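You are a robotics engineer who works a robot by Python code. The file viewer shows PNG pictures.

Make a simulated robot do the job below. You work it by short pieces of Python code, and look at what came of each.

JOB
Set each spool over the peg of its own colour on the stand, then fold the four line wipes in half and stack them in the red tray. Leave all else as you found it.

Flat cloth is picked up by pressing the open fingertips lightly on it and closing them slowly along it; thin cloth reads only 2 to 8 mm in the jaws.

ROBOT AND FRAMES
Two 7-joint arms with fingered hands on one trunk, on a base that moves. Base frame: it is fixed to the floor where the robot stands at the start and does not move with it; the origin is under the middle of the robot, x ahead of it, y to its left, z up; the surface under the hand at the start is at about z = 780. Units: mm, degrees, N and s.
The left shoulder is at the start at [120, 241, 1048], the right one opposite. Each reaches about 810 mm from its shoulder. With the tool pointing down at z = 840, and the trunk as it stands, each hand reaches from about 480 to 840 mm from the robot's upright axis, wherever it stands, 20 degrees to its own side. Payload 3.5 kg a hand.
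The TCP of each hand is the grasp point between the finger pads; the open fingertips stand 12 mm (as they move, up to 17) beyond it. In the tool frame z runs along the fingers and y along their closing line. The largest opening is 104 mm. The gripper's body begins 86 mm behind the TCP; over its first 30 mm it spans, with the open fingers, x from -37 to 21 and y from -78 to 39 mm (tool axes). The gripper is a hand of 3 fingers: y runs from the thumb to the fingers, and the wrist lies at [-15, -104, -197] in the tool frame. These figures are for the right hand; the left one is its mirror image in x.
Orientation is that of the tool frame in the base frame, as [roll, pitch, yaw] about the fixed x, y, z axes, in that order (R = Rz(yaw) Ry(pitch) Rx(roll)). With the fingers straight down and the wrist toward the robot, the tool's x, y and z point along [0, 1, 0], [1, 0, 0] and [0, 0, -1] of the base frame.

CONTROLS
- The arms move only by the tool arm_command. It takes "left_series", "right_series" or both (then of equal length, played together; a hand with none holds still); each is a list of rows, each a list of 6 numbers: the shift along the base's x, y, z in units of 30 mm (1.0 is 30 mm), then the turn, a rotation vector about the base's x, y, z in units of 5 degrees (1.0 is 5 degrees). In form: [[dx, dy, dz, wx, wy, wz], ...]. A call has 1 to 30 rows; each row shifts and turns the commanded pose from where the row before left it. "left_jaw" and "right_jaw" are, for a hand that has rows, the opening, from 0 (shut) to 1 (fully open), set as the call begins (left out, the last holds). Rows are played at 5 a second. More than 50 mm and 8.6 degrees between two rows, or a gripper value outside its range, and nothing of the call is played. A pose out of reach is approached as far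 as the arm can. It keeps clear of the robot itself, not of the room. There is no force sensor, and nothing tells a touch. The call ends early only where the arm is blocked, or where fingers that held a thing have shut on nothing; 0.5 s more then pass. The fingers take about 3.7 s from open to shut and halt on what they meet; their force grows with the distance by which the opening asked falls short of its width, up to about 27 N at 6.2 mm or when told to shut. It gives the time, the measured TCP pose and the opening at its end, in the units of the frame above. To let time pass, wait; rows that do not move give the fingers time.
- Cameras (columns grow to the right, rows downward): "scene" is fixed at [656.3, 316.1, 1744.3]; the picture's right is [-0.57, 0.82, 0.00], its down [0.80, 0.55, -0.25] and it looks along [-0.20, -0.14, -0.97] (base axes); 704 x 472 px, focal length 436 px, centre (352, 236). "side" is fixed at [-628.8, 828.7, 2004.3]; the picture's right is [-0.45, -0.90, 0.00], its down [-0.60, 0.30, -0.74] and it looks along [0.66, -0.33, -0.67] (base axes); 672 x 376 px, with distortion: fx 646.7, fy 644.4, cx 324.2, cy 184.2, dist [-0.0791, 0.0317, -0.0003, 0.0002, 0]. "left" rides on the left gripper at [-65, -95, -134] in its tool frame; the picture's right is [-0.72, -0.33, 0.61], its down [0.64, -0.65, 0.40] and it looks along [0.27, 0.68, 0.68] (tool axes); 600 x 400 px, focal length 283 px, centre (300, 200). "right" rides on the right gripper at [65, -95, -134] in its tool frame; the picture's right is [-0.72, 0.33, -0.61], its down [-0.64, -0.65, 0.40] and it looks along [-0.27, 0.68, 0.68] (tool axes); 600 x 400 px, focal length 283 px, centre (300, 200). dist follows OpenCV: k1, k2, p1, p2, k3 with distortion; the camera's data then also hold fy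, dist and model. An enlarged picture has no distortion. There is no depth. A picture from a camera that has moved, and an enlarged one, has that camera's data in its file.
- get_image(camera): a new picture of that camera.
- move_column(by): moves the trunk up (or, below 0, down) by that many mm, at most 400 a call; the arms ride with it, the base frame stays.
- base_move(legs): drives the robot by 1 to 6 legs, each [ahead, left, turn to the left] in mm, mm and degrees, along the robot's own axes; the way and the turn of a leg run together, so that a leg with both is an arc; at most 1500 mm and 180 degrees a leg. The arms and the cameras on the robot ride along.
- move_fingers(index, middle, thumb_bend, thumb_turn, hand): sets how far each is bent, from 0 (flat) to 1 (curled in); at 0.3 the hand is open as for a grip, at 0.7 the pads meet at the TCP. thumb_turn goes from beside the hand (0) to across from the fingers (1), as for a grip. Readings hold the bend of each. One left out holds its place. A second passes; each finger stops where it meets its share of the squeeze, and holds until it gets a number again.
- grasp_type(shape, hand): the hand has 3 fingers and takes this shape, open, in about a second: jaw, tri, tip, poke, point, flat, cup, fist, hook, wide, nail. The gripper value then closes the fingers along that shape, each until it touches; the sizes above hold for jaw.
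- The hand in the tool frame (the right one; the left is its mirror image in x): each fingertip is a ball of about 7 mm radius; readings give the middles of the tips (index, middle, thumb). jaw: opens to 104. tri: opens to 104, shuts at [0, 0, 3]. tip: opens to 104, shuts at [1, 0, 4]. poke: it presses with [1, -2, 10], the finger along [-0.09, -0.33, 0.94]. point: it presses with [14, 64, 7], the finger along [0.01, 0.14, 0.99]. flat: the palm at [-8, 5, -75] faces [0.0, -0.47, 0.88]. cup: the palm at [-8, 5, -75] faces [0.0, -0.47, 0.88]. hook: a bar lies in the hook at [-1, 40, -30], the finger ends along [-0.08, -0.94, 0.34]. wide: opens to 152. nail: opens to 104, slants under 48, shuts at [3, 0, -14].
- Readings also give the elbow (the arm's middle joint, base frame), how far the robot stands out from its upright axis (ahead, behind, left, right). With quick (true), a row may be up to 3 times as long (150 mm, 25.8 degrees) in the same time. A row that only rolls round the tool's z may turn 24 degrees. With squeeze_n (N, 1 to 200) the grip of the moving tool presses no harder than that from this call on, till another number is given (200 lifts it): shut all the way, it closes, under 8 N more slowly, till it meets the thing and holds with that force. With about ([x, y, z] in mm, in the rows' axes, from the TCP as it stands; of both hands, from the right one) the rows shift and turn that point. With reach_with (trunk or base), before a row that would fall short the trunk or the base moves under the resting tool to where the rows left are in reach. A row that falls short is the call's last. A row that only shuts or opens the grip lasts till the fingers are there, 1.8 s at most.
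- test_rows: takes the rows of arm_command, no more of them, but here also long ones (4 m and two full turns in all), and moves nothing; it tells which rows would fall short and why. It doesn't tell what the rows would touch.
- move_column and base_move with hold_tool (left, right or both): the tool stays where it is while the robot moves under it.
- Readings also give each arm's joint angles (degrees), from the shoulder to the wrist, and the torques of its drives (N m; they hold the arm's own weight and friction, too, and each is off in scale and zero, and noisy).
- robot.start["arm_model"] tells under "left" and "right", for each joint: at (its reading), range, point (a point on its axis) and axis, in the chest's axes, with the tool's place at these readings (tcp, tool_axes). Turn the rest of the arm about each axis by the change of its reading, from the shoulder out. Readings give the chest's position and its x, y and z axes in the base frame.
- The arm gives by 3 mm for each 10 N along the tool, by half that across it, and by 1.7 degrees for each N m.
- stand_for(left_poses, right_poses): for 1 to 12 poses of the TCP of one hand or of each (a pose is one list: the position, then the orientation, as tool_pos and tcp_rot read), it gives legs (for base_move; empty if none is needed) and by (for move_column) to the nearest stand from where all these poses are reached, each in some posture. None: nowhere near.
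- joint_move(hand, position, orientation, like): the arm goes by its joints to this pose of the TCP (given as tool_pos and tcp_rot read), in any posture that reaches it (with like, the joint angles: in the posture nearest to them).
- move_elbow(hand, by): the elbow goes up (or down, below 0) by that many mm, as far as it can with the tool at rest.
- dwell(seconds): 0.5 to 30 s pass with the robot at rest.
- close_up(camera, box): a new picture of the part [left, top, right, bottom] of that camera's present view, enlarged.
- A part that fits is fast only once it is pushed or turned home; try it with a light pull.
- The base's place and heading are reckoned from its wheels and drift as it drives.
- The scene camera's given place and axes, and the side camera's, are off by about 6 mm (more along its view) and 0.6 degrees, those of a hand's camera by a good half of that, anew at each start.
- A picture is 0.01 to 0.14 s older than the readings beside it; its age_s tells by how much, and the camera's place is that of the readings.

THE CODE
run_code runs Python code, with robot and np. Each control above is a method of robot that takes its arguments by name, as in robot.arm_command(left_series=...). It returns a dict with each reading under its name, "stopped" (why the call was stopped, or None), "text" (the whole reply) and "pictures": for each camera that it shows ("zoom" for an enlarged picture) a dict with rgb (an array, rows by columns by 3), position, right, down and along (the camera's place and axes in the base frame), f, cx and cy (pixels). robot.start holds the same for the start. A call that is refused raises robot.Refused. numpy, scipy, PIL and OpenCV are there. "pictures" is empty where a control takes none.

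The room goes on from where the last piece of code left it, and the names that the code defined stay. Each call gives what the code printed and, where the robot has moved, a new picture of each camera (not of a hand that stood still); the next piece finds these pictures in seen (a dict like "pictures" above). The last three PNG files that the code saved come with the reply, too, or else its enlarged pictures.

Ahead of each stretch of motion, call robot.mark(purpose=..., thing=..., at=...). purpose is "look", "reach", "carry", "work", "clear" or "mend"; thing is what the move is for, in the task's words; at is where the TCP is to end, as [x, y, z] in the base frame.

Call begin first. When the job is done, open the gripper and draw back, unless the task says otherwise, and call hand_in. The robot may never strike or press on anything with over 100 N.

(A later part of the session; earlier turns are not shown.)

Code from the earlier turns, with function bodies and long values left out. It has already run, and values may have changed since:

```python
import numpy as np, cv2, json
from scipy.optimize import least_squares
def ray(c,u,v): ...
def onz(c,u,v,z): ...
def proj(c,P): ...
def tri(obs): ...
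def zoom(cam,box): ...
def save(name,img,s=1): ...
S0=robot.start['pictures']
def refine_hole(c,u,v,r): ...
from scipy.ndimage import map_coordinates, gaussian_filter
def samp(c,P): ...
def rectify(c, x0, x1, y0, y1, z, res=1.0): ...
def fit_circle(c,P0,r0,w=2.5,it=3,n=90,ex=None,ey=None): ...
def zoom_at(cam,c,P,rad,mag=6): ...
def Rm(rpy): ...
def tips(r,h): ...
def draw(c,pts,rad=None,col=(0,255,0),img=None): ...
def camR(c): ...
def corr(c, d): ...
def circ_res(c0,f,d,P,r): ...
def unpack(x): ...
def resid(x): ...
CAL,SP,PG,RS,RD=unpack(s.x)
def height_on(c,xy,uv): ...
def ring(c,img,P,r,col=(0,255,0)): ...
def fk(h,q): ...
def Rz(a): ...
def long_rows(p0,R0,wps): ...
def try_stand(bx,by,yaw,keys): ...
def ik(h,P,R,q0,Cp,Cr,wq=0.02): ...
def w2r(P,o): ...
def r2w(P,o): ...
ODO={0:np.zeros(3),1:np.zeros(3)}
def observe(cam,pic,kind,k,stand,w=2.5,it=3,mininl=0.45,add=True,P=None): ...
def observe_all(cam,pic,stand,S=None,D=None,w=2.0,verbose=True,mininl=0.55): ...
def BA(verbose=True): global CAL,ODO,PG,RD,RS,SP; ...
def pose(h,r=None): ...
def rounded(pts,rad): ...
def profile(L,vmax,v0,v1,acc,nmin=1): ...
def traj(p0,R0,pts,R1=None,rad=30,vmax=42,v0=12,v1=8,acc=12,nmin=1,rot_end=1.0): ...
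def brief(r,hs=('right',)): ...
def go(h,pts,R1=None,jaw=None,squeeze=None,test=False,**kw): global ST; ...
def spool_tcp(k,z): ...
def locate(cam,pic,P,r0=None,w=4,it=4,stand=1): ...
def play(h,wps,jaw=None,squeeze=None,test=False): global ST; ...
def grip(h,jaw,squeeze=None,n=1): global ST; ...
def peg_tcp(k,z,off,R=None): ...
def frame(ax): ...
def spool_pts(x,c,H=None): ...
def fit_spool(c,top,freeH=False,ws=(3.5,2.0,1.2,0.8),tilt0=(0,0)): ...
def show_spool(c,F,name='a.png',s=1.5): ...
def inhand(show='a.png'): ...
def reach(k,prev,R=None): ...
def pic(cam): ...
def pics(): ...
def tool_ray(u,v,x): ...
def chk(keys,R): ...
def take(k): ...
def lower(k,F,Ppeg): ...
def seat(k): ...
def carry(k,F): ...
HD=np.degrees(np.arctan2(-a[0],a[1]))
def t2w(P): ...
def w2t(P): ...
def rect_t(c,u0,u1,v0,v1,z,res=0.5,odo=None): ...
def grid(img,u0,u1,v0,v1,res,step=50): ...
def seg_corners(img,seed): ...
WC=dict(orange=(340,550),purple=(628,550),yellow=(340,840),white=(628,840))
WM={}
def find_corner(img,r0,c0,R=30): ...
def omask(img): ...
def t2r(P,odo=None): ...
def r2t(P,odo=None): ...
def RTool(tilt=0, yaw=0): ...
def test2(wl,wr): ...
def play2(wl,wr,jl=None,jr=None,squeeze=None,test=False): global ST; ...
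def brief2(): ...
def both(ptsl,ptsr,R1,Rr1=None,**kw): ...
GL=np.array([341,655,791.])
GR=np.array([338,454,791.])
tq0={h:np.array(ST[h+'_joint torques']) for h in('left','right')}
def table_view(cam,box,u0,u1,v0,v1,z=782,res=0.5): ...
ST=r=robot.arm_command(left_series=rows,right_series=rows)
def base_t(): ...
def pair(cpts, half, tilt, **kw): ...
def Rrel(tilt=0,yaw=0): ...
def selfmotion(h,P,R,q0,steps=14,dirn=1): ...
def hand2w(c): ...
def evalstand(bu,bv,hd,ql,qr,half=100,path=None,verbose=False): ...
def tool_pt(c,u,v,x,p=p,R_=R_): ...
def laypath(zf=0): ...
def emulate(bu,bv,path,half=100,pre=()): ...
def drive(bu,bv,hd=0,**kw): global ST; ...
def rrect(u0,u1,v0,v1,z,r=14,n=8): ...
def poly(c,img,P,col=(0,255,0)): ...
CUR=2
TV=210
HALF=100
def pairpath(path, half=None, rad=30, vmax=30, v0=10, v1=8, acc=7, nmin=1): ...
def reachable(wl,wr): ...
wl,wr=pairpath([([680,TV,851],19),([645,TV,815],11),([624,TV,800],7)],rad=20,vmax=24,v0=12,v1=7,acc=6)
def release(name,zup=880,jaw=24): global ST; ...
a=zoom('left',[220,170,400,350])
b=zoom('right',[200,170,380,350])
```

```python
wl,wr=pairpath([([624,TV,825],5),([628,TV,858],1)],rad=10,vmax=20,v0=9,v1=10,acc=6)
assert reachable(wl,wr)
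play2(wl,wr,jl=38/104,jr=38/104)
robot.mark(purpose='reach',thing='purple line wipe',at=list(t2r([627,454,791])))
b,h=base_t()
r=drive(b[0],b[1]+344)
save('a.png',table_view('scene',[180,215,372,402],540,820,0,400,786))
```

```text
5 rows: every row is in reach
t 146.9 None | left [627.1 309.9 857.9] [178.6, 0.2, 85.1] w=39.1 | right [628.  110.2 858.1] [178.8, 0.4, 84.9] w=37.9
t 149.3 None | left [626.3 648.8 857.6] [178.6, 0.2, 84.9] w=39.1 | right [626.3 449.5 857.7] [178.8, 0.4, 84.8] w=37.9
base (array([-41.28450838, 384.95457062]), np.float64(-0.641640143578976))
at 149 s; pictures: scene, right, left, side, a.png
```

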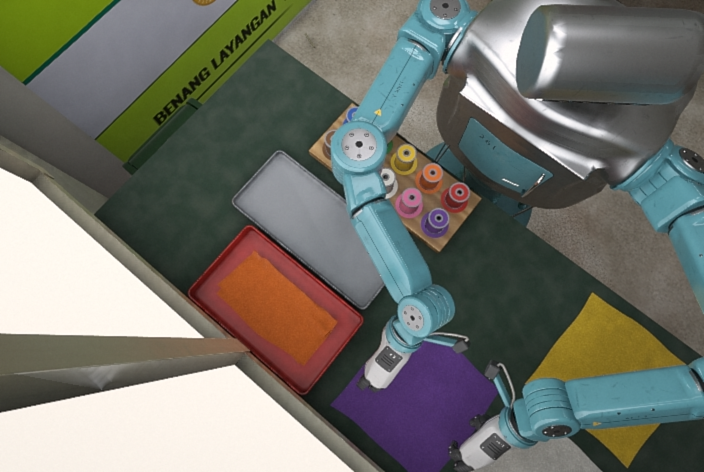

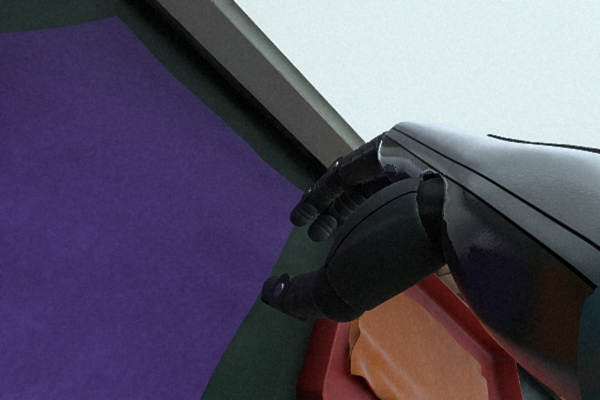

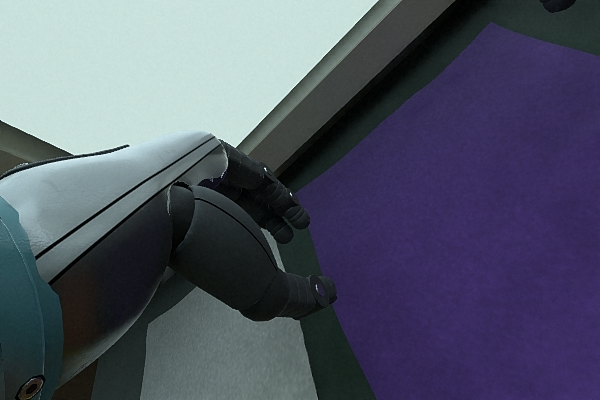

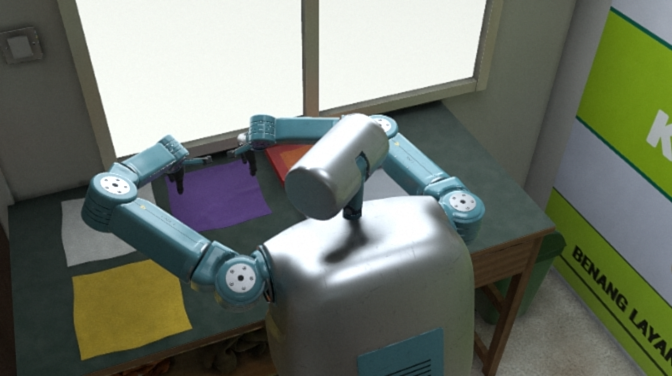

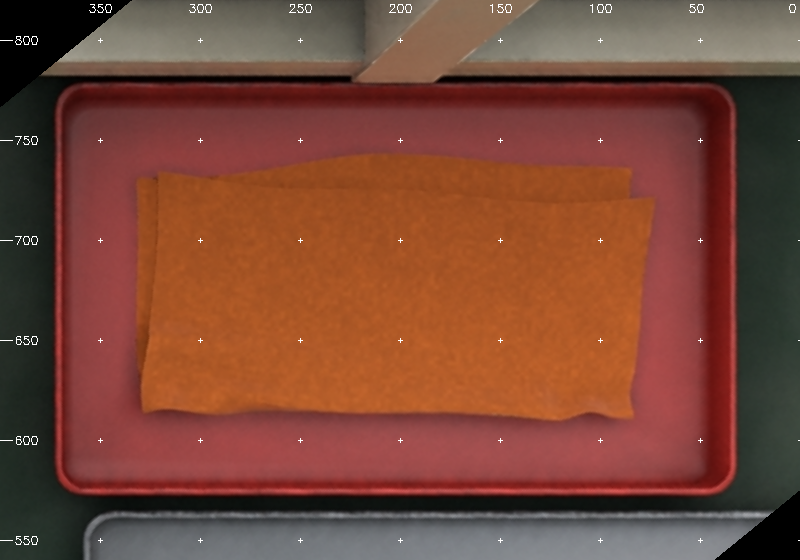

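```python
def outline(k):
    # outline of the wipes (all alike), taken from the orange one
    m=omask(WM['sc','orange']).astype(np.uint8); m[:,560:]=0
    c=max(cv2.findContours(m,cv2.RETR_EXTERNAL,cv2.CHAIN_APPROX_NONE)[0],key=len)[:,0,:][::6]
    P=np.stack([485-0.5*(c[:,1]+.5),695-0.5*(c[:,0]+.5),np.full(len(c),781.9)],1)
    return P+dict(orange=[0,0,0],purple=[290.3,0,0],yellow=[0,289.8,0],white=[290.3,289.8,0])[k]
def fit_outline(k,camlist=('left','right'),w=9,show=True):
    P0=outline(k); ctr=P0.mean(0); Tn=np.roll(P0,-2,0)-np.roll(P0,2,0); N=np.stack([Tn[:,1],-Tn[:,0],0*Tn[:,0]],1);N/=np.linalg.norm(N,axis=1)[:,None]; N*=np.sign(((P0-ctr)*N).sum(1))[:,None]
    out={};ims=[]
    for cam in camlist:
        hand=cam in('left','right'); c=corr(pic(cam),CAL[cam]); x=np.zeros(3)
        tf=(lambda Q:t2r(Q)) if hand else t2w
        mv=lambda x:(P0-ctr)@Rz(x[2]).T+ctr+[x[0],x[1],0]
        for ww in(w,4,2.5):
            ss=np.linspace(-ww,ww,41); P=mv(x); Q=P[:,None,:]+N[:,None,:]*ss[None,:,None]
            I=samp(c,tf(Q.reshape(-1,3)).reshape(Q.shape)); ok=~np.isnan(I).any((1,2))&((tf(P)-c['position'])@c['along']>30)
            I=gaussian_filter(np.nan_to_num(I),(0,1.5,0)); G=np.linalg.norm(np.gradient(I,axis=1),axis=2); j=G.argmax(1)
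            ok&=(j>1)&(j<39)&(np.linalg.norm(I[:,:5].mean(1)-I[:,-5:].mean(1),axis=1)>22)
            E=P+N*ss[j][:,None]
            s=least_squares(lambda y:np.r_[((mv(y)-E)*N).sum(1)[ok],y[2]*2],x,loss='cauchy',f_scale=0.7); x=s.x
        out[cam]=x; print(cam,'outline offset',x.round(2),'n',int((abs(s.fun)<1).sum()),'of',int(ok.sum()))
        img=c['rgb'].copy(); poly(c,img,tf(mv(x))); ims.append(img)
    if show: save('a.png',np.hstack(ims) if len(ims)>1 and ims[0].shape==ims[1].shape else ims[0],1.3)
    return out
o=fit_outline('purple')
fit_outline('purple',('scene',),show=False);fit_outline('purple',('side',),show=False)
save('b.png',zoom('right',[290,270,530,400])['rgb'],1.5)
```

```text
left outline offset [ 0.81 -1.75 -0.25] n 151 of 167
right outline offset [ 0.83 -2.27  0.03] n 155 of 163
scene outline offset [-0.25  0.13 -0.03] n 186 of 238
side outline offset [0.47 0.06 0.32] n 141 of 226
at 149 s; pictures: a.png, b.png
```

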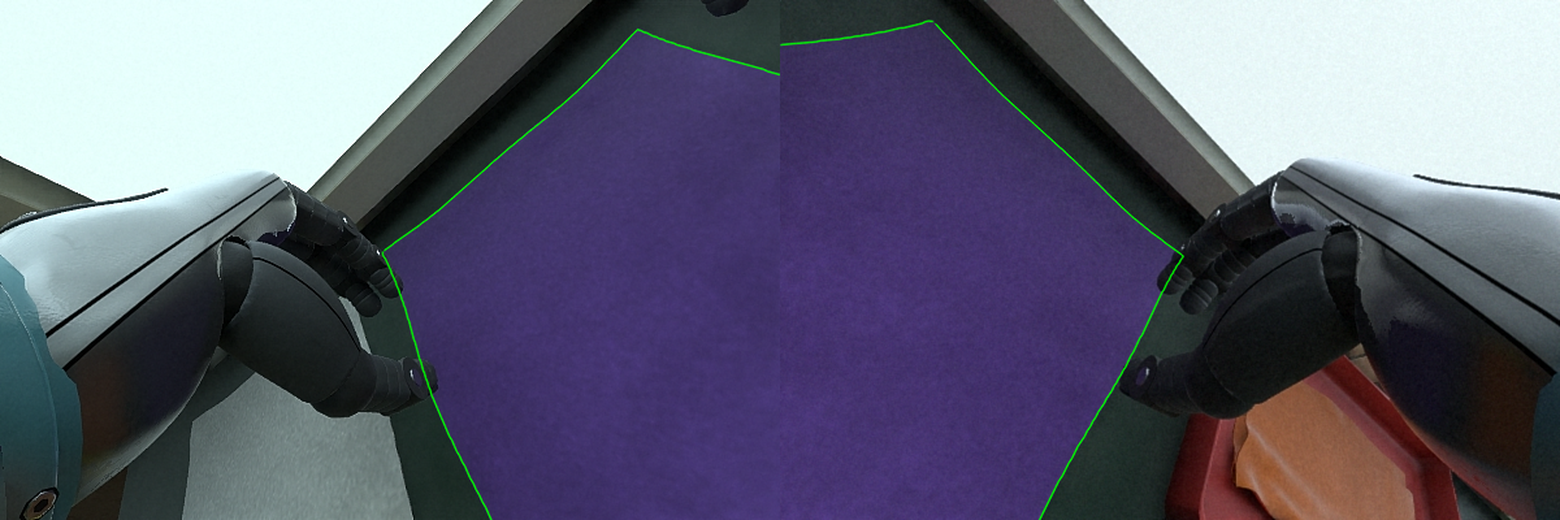

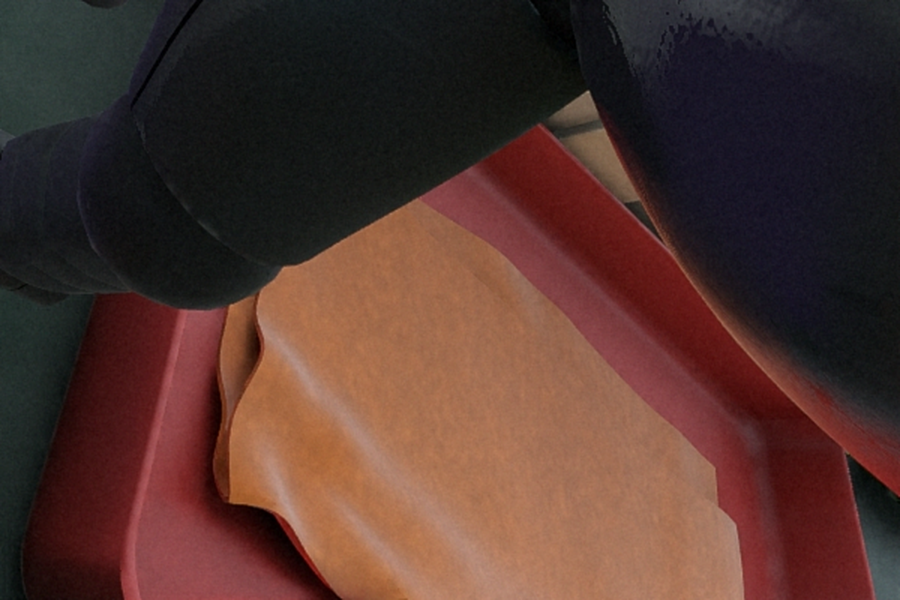

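```python
def shift_odo(d):
    global CUR
    n=max(ODO)+1; ODO[n]=ODO[CUR]+t2w([d[0],d[1],0]); CUR=n
shift_odo((o['left']+o['right'])/2)
GOFF=dict(orange=[0,0],purple=[290.3,0],yellow=[0,289.8],white=[290.3,289.8])
def press(k,zaim=788.7,tilt=1.0):
    global GL,GR,tq0
    GL=np.array([342.5,653.5])+GOFF[k]; GR=np.array([337.0,455])+GOFF[k]; R=RTool(tilt)
    robot.mark(purpose='reach',thing=k+' line wipe',at=list(t2r([*GR,791])))
    z0=min(pose('left')[0][2],pose('right')[0][2])
    wl,wr=both([t2r([*GL,max(z0-25,812)]),t2r([*GL,800])],[t2r([*GR,max(z0-25,812)]),t2r([*GR,800])],R,rad=15,vmax=22,v0=10,v1=9,acc=7)
    for z in(795,792,790,zaim): wl.append((t2r([*GL,z]),R));wr.append((t2r([*GR,z]),R))
    assert reachable(wl,wr)
    r=play2(wl,wr)
    for h in('left','right'): print(r[h+'_fingertips'],r2t(tips(r,h)).round(1).tolist())
def pinch(k):
    global ST
    robot.mark(purpose='work',thing=k+' line wipe',at=list(t2r([*GR,791])))
    rows=[[0]*6]*2+[[0,0,-0.4/30,0,0,0]]*3+[[0]*6]*3
    ST=r=robot.arm_command(left_series=rows,right_series=rows,left_jaw=0,right_jaw=0); brief2()
    for h in('left','right'): print(r[h+'_fingertips'],r[h+'_bend'])
def look_pinch(k):
    a=zoom('left',[220,170,400,350]);b=zoom('right',[200,170,380,350]);save('a.png',np.hstack([a['rgb'],b['rgb']]),1.2)
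    u,v=WC[k]; ims=[]
    for cam in('scene','side'):
        cc=corr(S0[cam],CAL[cam]); c=corr(zoom_at(cam,cc,t2w([u,v,782]),185),CAL[cam])
        img=grid(rect_t(c,u-145,u+145,v-145,v+145,782,0.5),u-145,u+145,v-145,v+145,0.5); P=outline(k)
        cv2.polylines(img,[np.stack([(v+145-P[:,1])*2,(u+145-P[:,0])*2],1).astype(np.int32)],True,(0,255,0),1); ims.append(img)
    save('b.png',np.hstack(ims))
press('purple'); pinch('purple'); look_pinch('purple')
```

```text
9 rows: every row is in reach
t 151.6 None | left [632.6 653.  792.5] [179.0, -0.1, 84.9] w=38.1 | right [626.9 455.2 792.5] [179.2, -0.1, 84.8] w=38.4
[[-5.7, 26.1, 4.1], [10.9, 27.0, 4.0], [0.8, -26.7, 2.5]] [[658.7, 647.3, 788.8], [659.6, 663.9, 789.0], [605.9, 653.8, 789.5]]
[[7.2, 26.0, 4.0], [-10.1, 25.8, 4.1], [0.0, -26.7, 3.3]] [[652.9, 462.4, 788.9], [652.7, 445.1, 788.7], [600.2, 455.3, 788.8]]
t 155.3 None | left [633.1 652.4 792.4] [178.7, 0.0, 84.8] w=0.0 | right [626.3 455.4 791.5] [179.0, -0.1, 84.8] w=0.0
[[-6.1, 3.9, 4.3], [11.3, -2.4, 3.5], [-0.6, -7.5, 3.0]] [0.7, 0.73, 0.7, 1.0]
[[6.0, -5.1, 0.7], [-9.9, -4.1, 1.5], [-1.9, -9.7, 1.1]] [0.72, 0.73, 0.65, 1.0]
at 155 s; pictures: scene, right, left, side, a.png, b.png
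```

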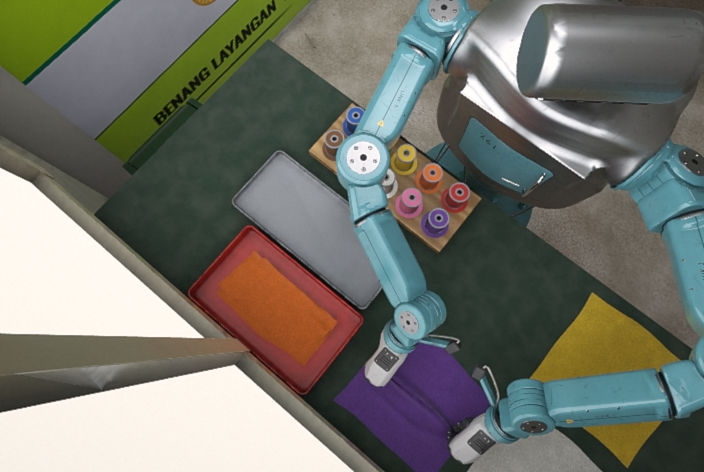

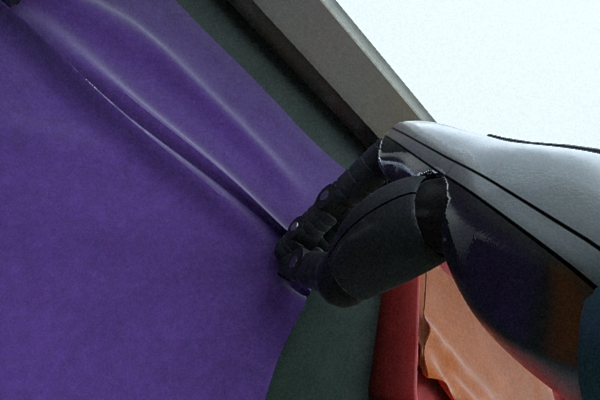

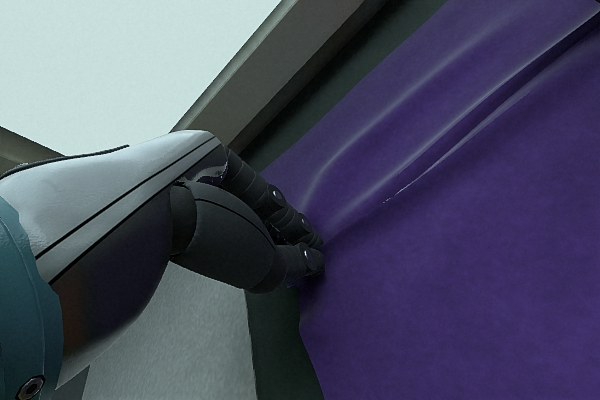

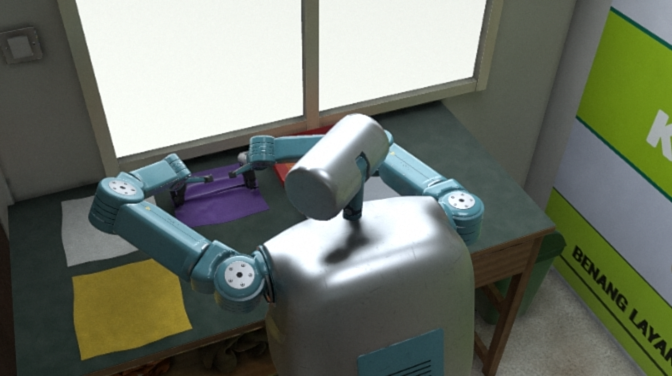

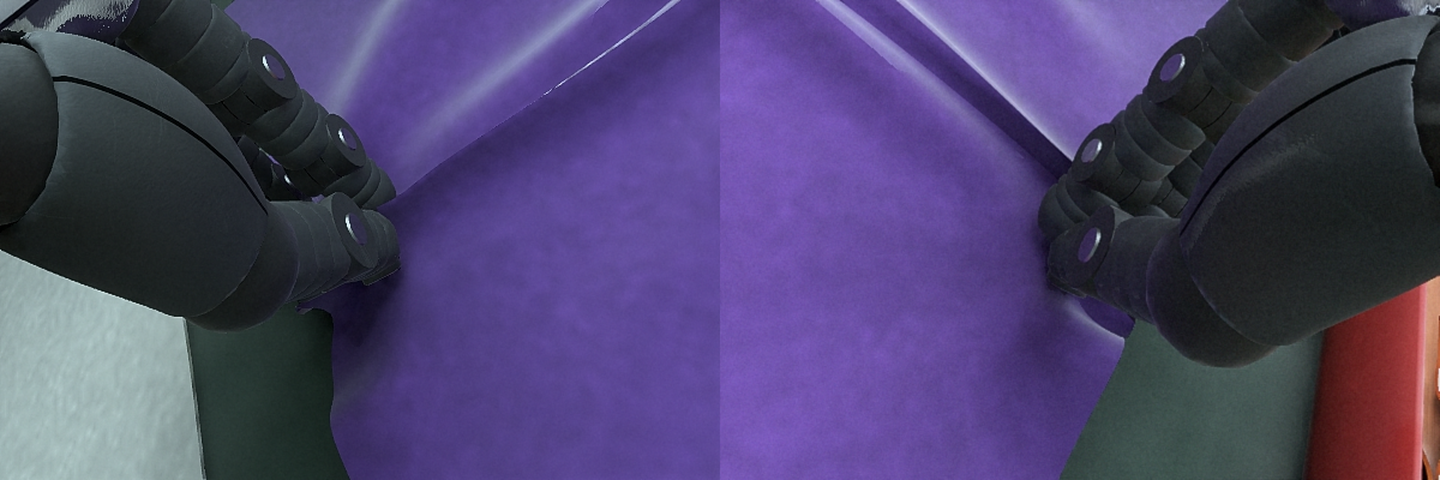

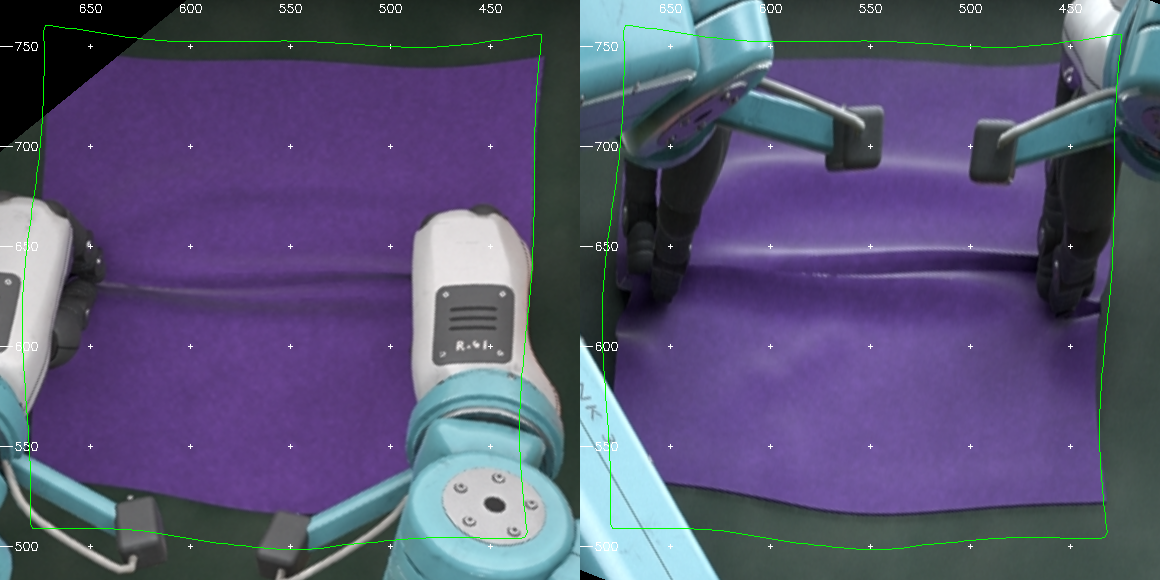

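```python
def gam(img,g=0.6): return (255*(img/255.)**g).astype(np.uint8)
a=zoom('left',[255,205,355,305]);b=zoom('right',[240,210,340,310]);save('a.png',gam(np.hstack([a['rgb'],b['rgb']])),1.3)
a=zoom('side',[155,180,215,220]);b=zoom('side',[220,162,280,202]);save('b.png',gam(np.hstack([a['rgb'],b['rgb']])),1.1)
a=zoom('left',[500,0,600,70]);b=zoom('right',[0,0,100,70]);save('c.png',gam(np.hstack([a['rgb'],b['rgb']])),1.1)
```

```text
at 155 s; pictures: a.png, b.png, c.png
```

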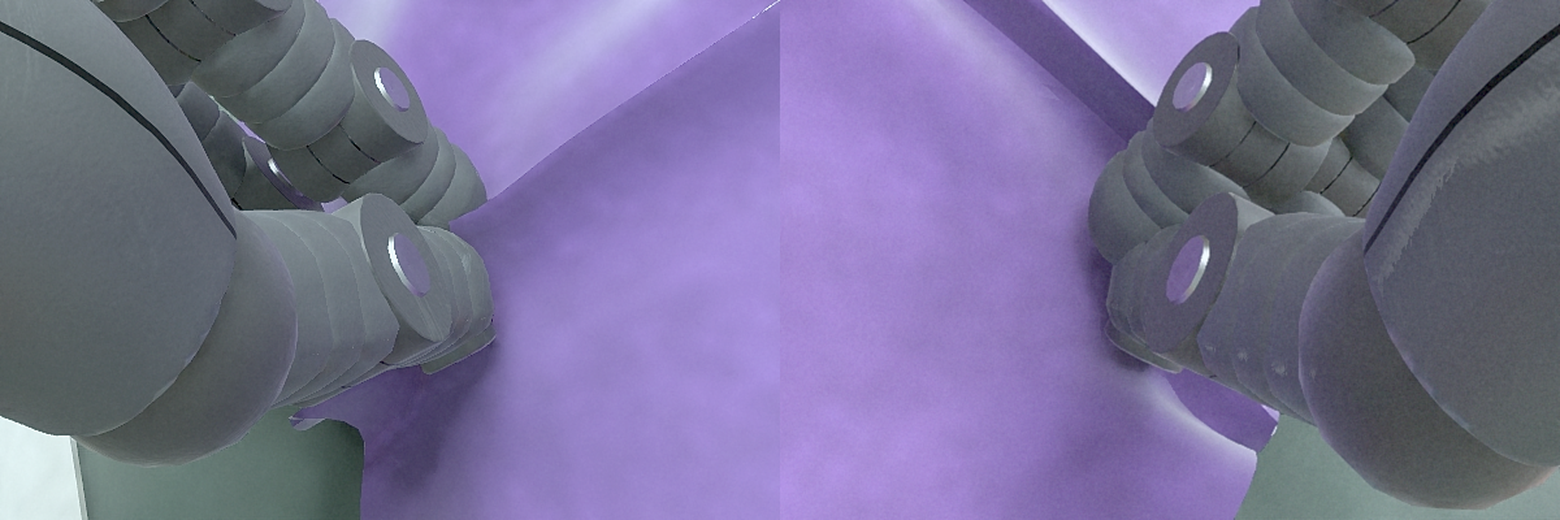

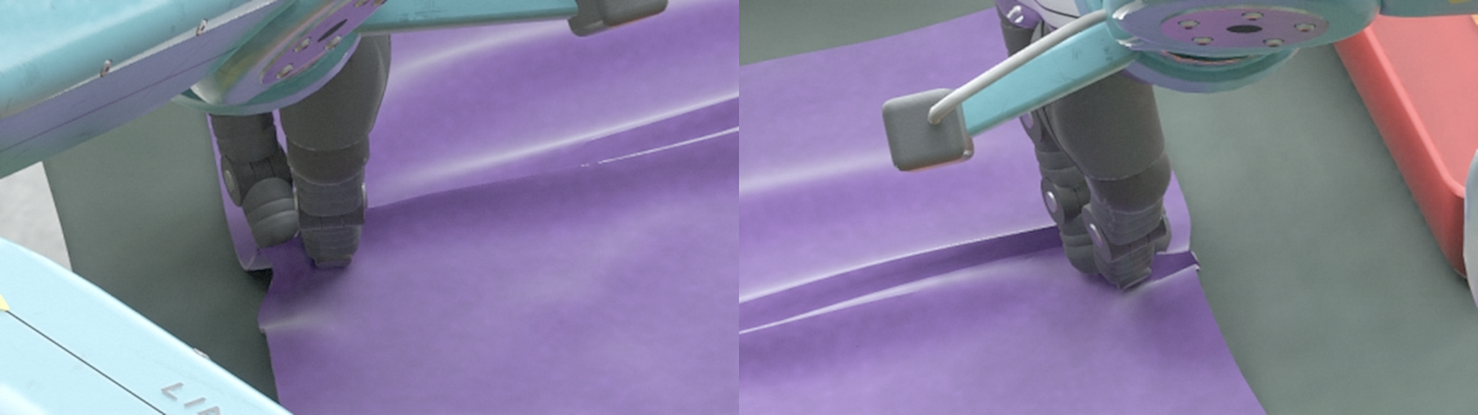

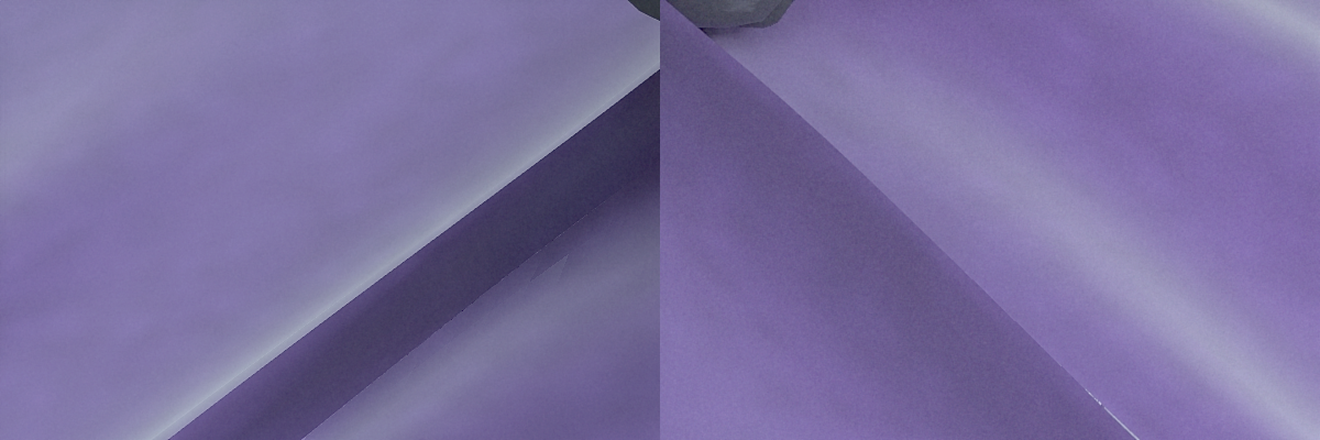

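```python
def lift1(k,steps=(4,6,8,8,7)):
    global ST
    robot.mark(purpose='work',thing=k+' line wipe',at=list(t2r([*GR,950])))
    rows=[[0,0,d/30,0,0,0] for d in steps]
    ST=r=robot.arm_command(left_series=rows,right_series=rows); brief2()
    for h in('left','right'): print(r[h+'_fingertips'],r[h+'_bend'])
    a=zoom('left',[220,170,400,350]);b=zoom('right',[200,170,380,350]);save('a.png',gam(np.hstack([a['rgb'],b['rgb']]),0.7),1.2)
    u,v=WC[k]; cc=corr(S0['side'],CAL['side']); save('b.png',gam(zoom_at('side',cc,t2w([u,v,800]),170)['rgb'],0.7),1.5)
lift1('purple')
```

```text
t 156.8 None | left [632.8 653.8 820.6] [179.0, -0.2, 84.9] w=0.0 | right [627.1 455.1 821.1] [179.1, 0.0, 84.8] w=0.0
[[-6.3, 3.3, 3.7], [11.3, -3.0, 1.8], [-0.4, -6.0, 2.6]] [0.7, 0.73, 0.7, 1.0]
[[5.6, -1.0, 3.3], [-11.1, -1.1, 0.7], [-0.3, -6.9, -0.4]] [0.72, 0.73, 0.66, 1.0]
at 158 s; pictures: scene, right, left, side, a.png, b.png
```

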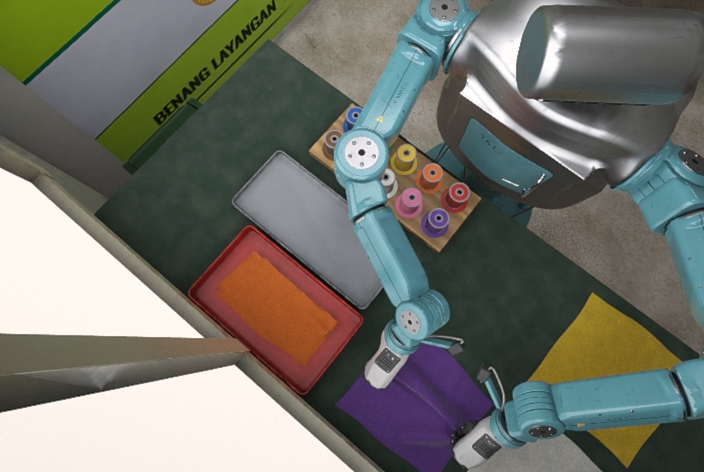

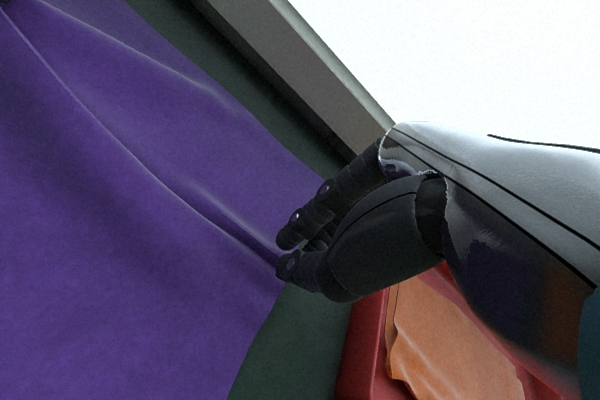

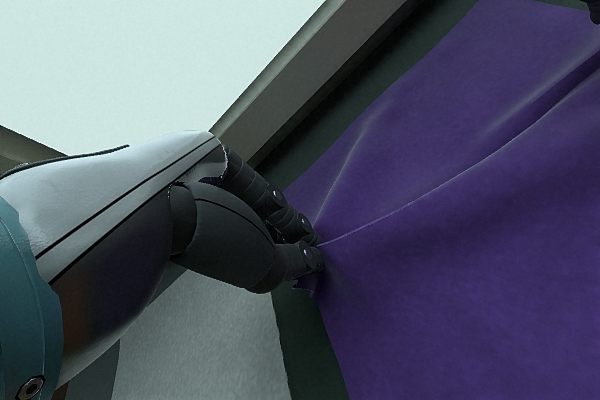

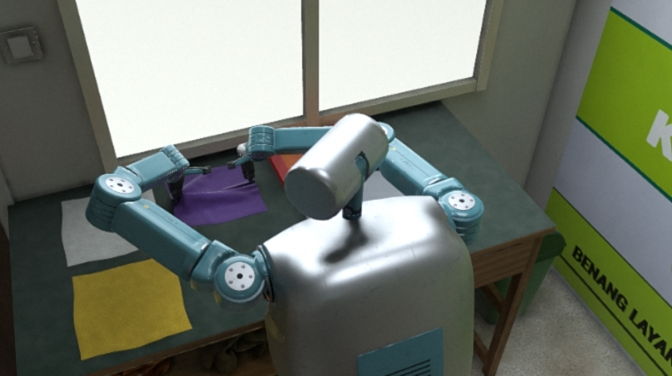

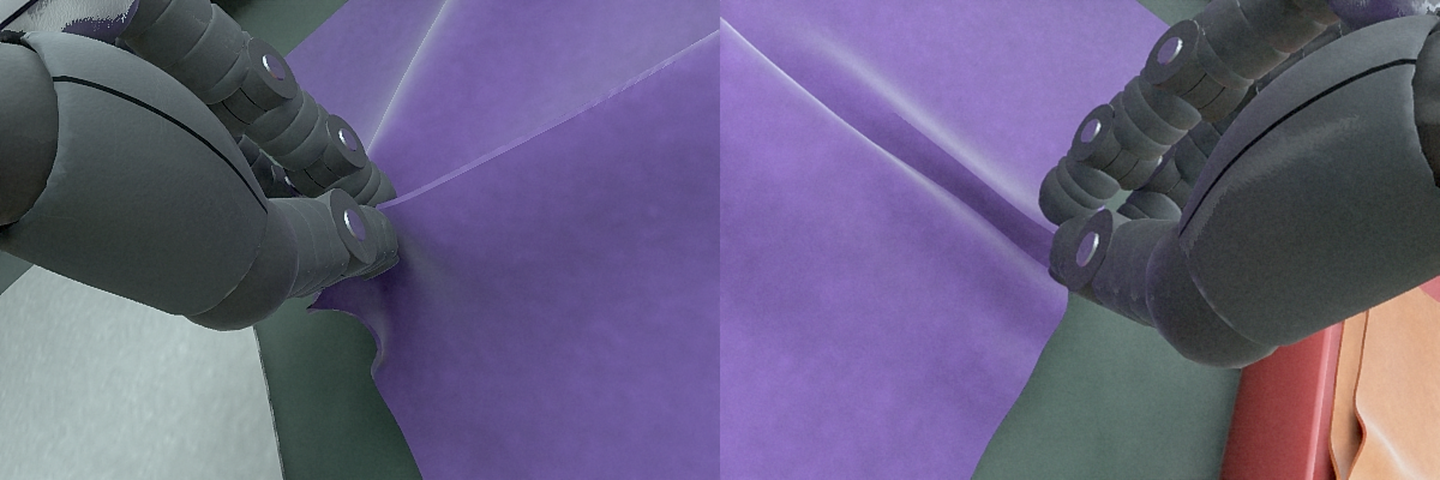

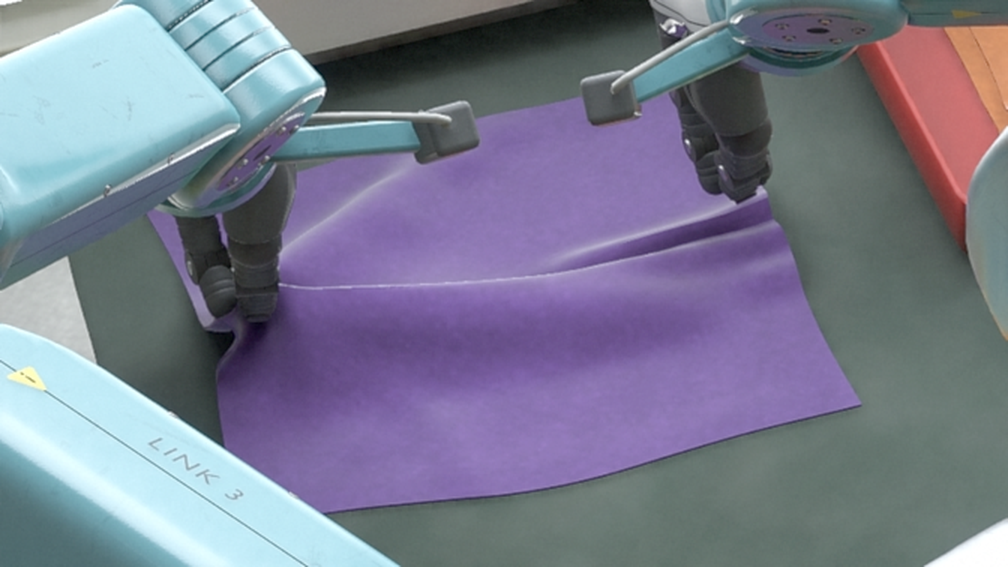

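```python
look_pinch('purple')
c=corr(zoom('right',[100,100,400,400]),CAL['right'])
save('c.png',gam(grid(rect_t(c,500,770,400,560,782,0.4,ODO[CUR]),500,770,400,560,0.4,step=20),0.7))
```

```text
at 164 s; pictures: a.png, b.png, c.png
```

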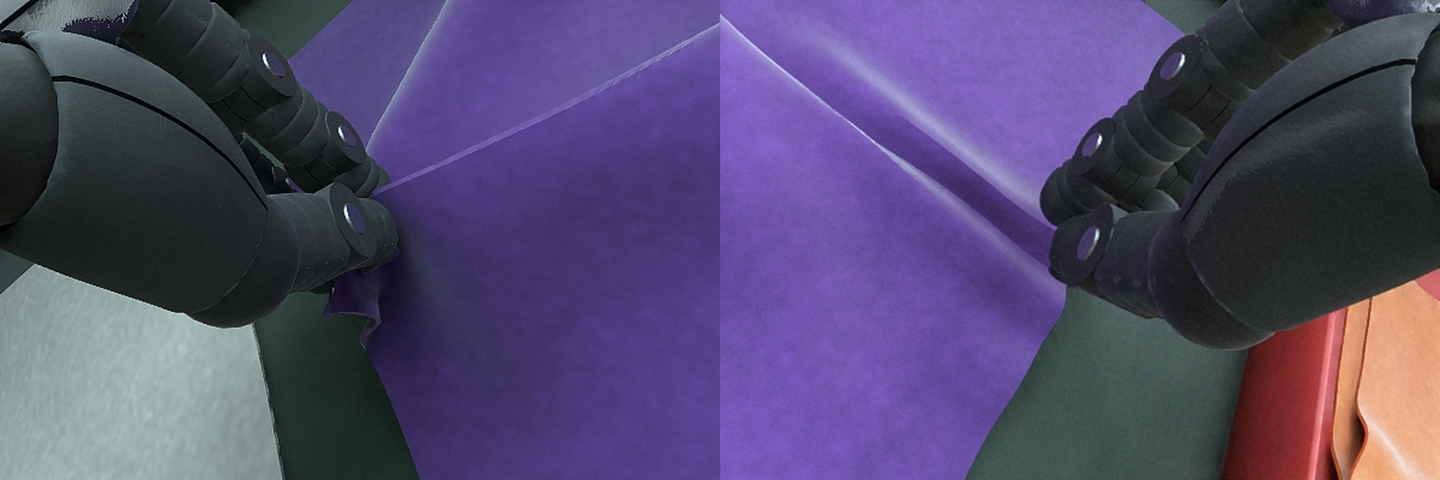

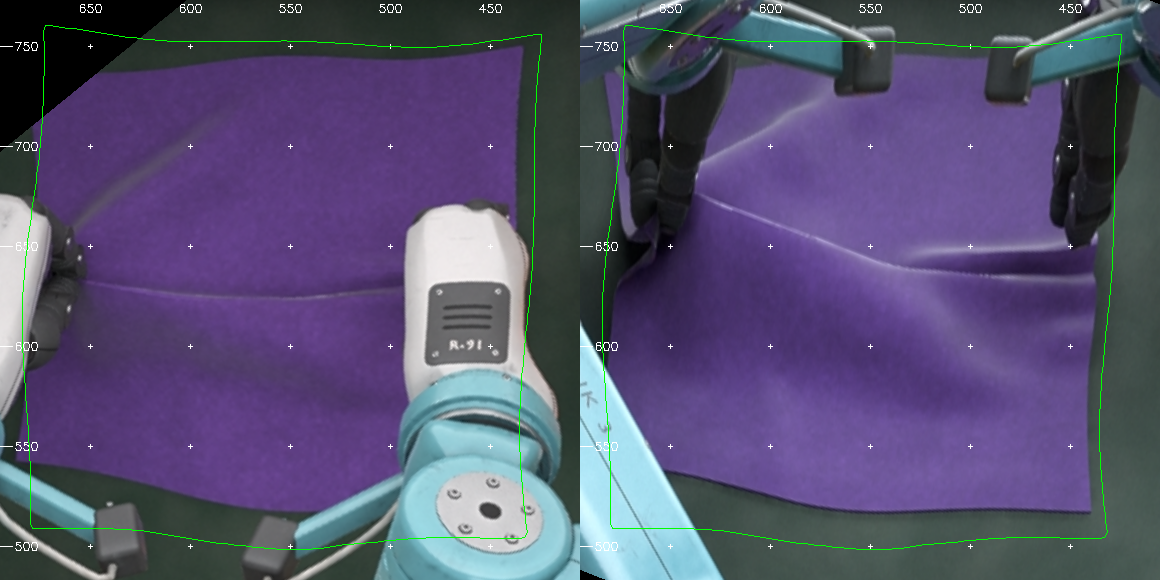

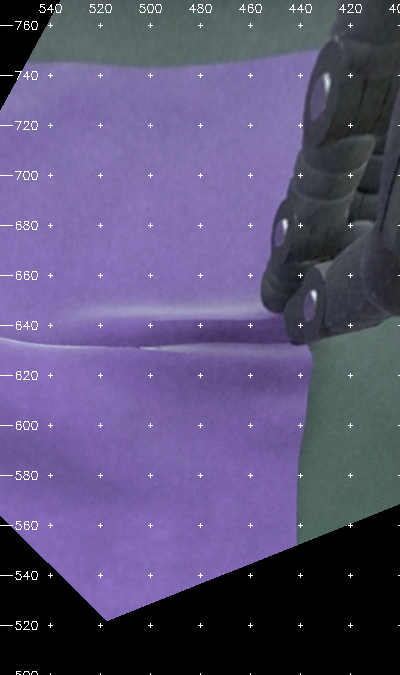

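```python
GR=np.array([632,462.])
robot.mark(purpose='mend',thing='purple line wipe',at=list(t2r([*GR,791])))
R=RTool(0.4)
w=[(t2r([628,456.5,821]),R),(t2r([629,458,820]),R),(t2r([630,459.5,819]),R),(t2r([631,461,817]),R),(t2r([*GR,815]),R),(t2r([*GR,812]),R)]+[(t2r([*GR,z]),R) for z in(808,804,800,796,793,790.5,789)]
r=play('right',w,jaw=54/104);brief2()
print(r['right_fingertips'],r2t(tips(r,'right')).round(1).tolist())
a=zoom('left',[220,170,400,350]);b=zoom('right',[200,170,380,350]);save('a.png',gam(np.hstack([a['rgb'],b['rgb']]),0.7),1.2)
```

```text
t=167.1 stopped=None | right [669.7, 400.4, 792.4] [179.6, -0.2, 85.1] w=54.2
t 167.1 None | left [632.3 653.8 820.5] [179.0, -0.2, 84.9] w=0.0 | right [632.5 462.1 792.4] [179.6, -0.2, 85.1] w=54.2
[[6.4, 32.7, 4.1], [-11.3, 33.7, 4.0], [0.1, -34.7, 3.3]] [[665.2, 468.6, 788.6], [666.2, 450.9, 788.6], [597.8, 462.1, 788.9]]
at 167 s; pictures: scene, right, side, a.png
```

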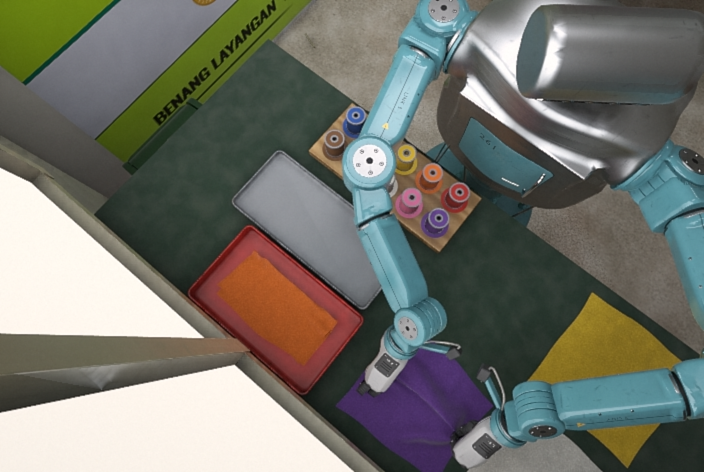

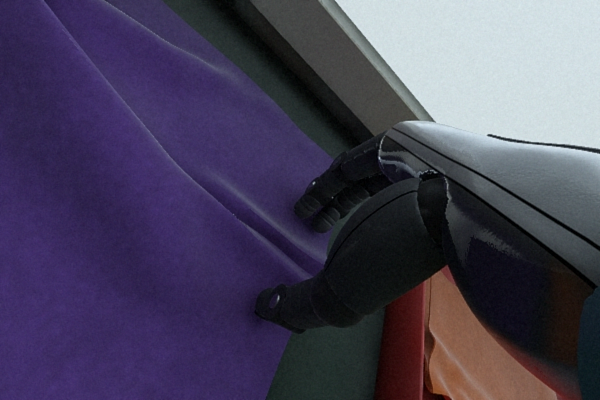

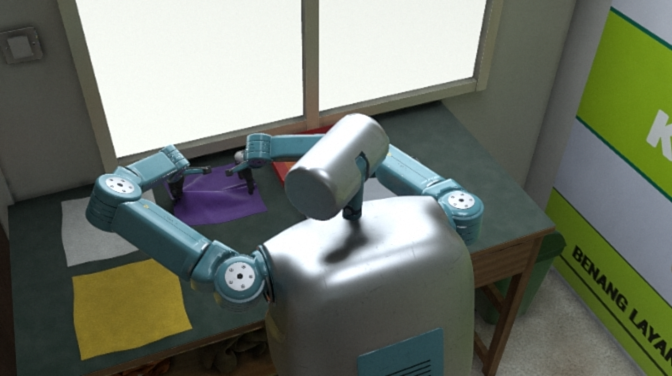

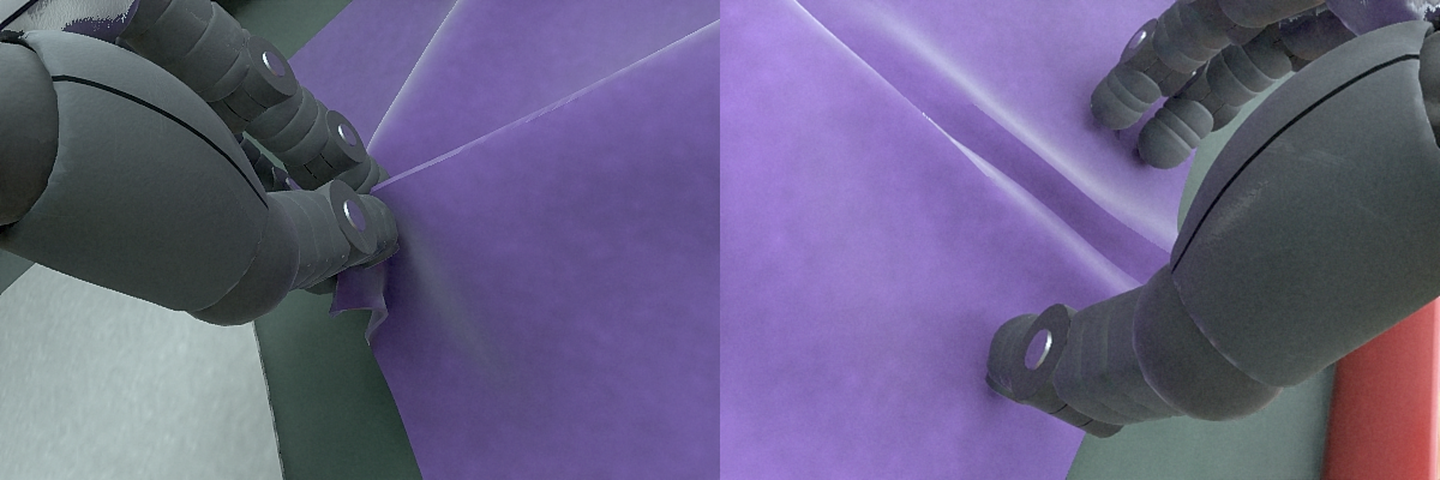

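```python
rows=[[0]*6]*5+[[0,0,-0.3/30,0,0,0]]*3+[[0]*6]*3
ST=r=robot.arm_command(left_series=[[0]*6]*len(rows),right_series=rows,right_jaw=0,squeeze_n=15); brief2()
for h in('left','right'): print(r[h+'_fingertips'],r[h+'_bend'])
look_pinch('purple')
a=zoom('left',[220,170,400,350]);b=zoom('right',[200,170,380,350]);save('a.png',gam(np.hstack([a['rgb'],b['rgb']]),0.7),1.2)
```

```text
t 174.1 None | left [632.4 653.9 820.7] [179.0, -0.2, 84.9] w=0.0 | right [632.2 463.  791.5] [179.3, -0.2, 85.0] w=0.2
[[-1.8, 5.8, 4.4], [10.6, -5.1, 1.8], [-1.9, -5.6, 1.8]] [0.66, 0.73, 0.72, 1.0]
[[6.4, -0.6, 2.5], [-11.5, -2.4, 2.5], [0.0, -14.4, 1.5]] [0.71, 0.72, 0.63, 1.0]
at 174 s; pictures: scene, right, side, b.png, a.png
```

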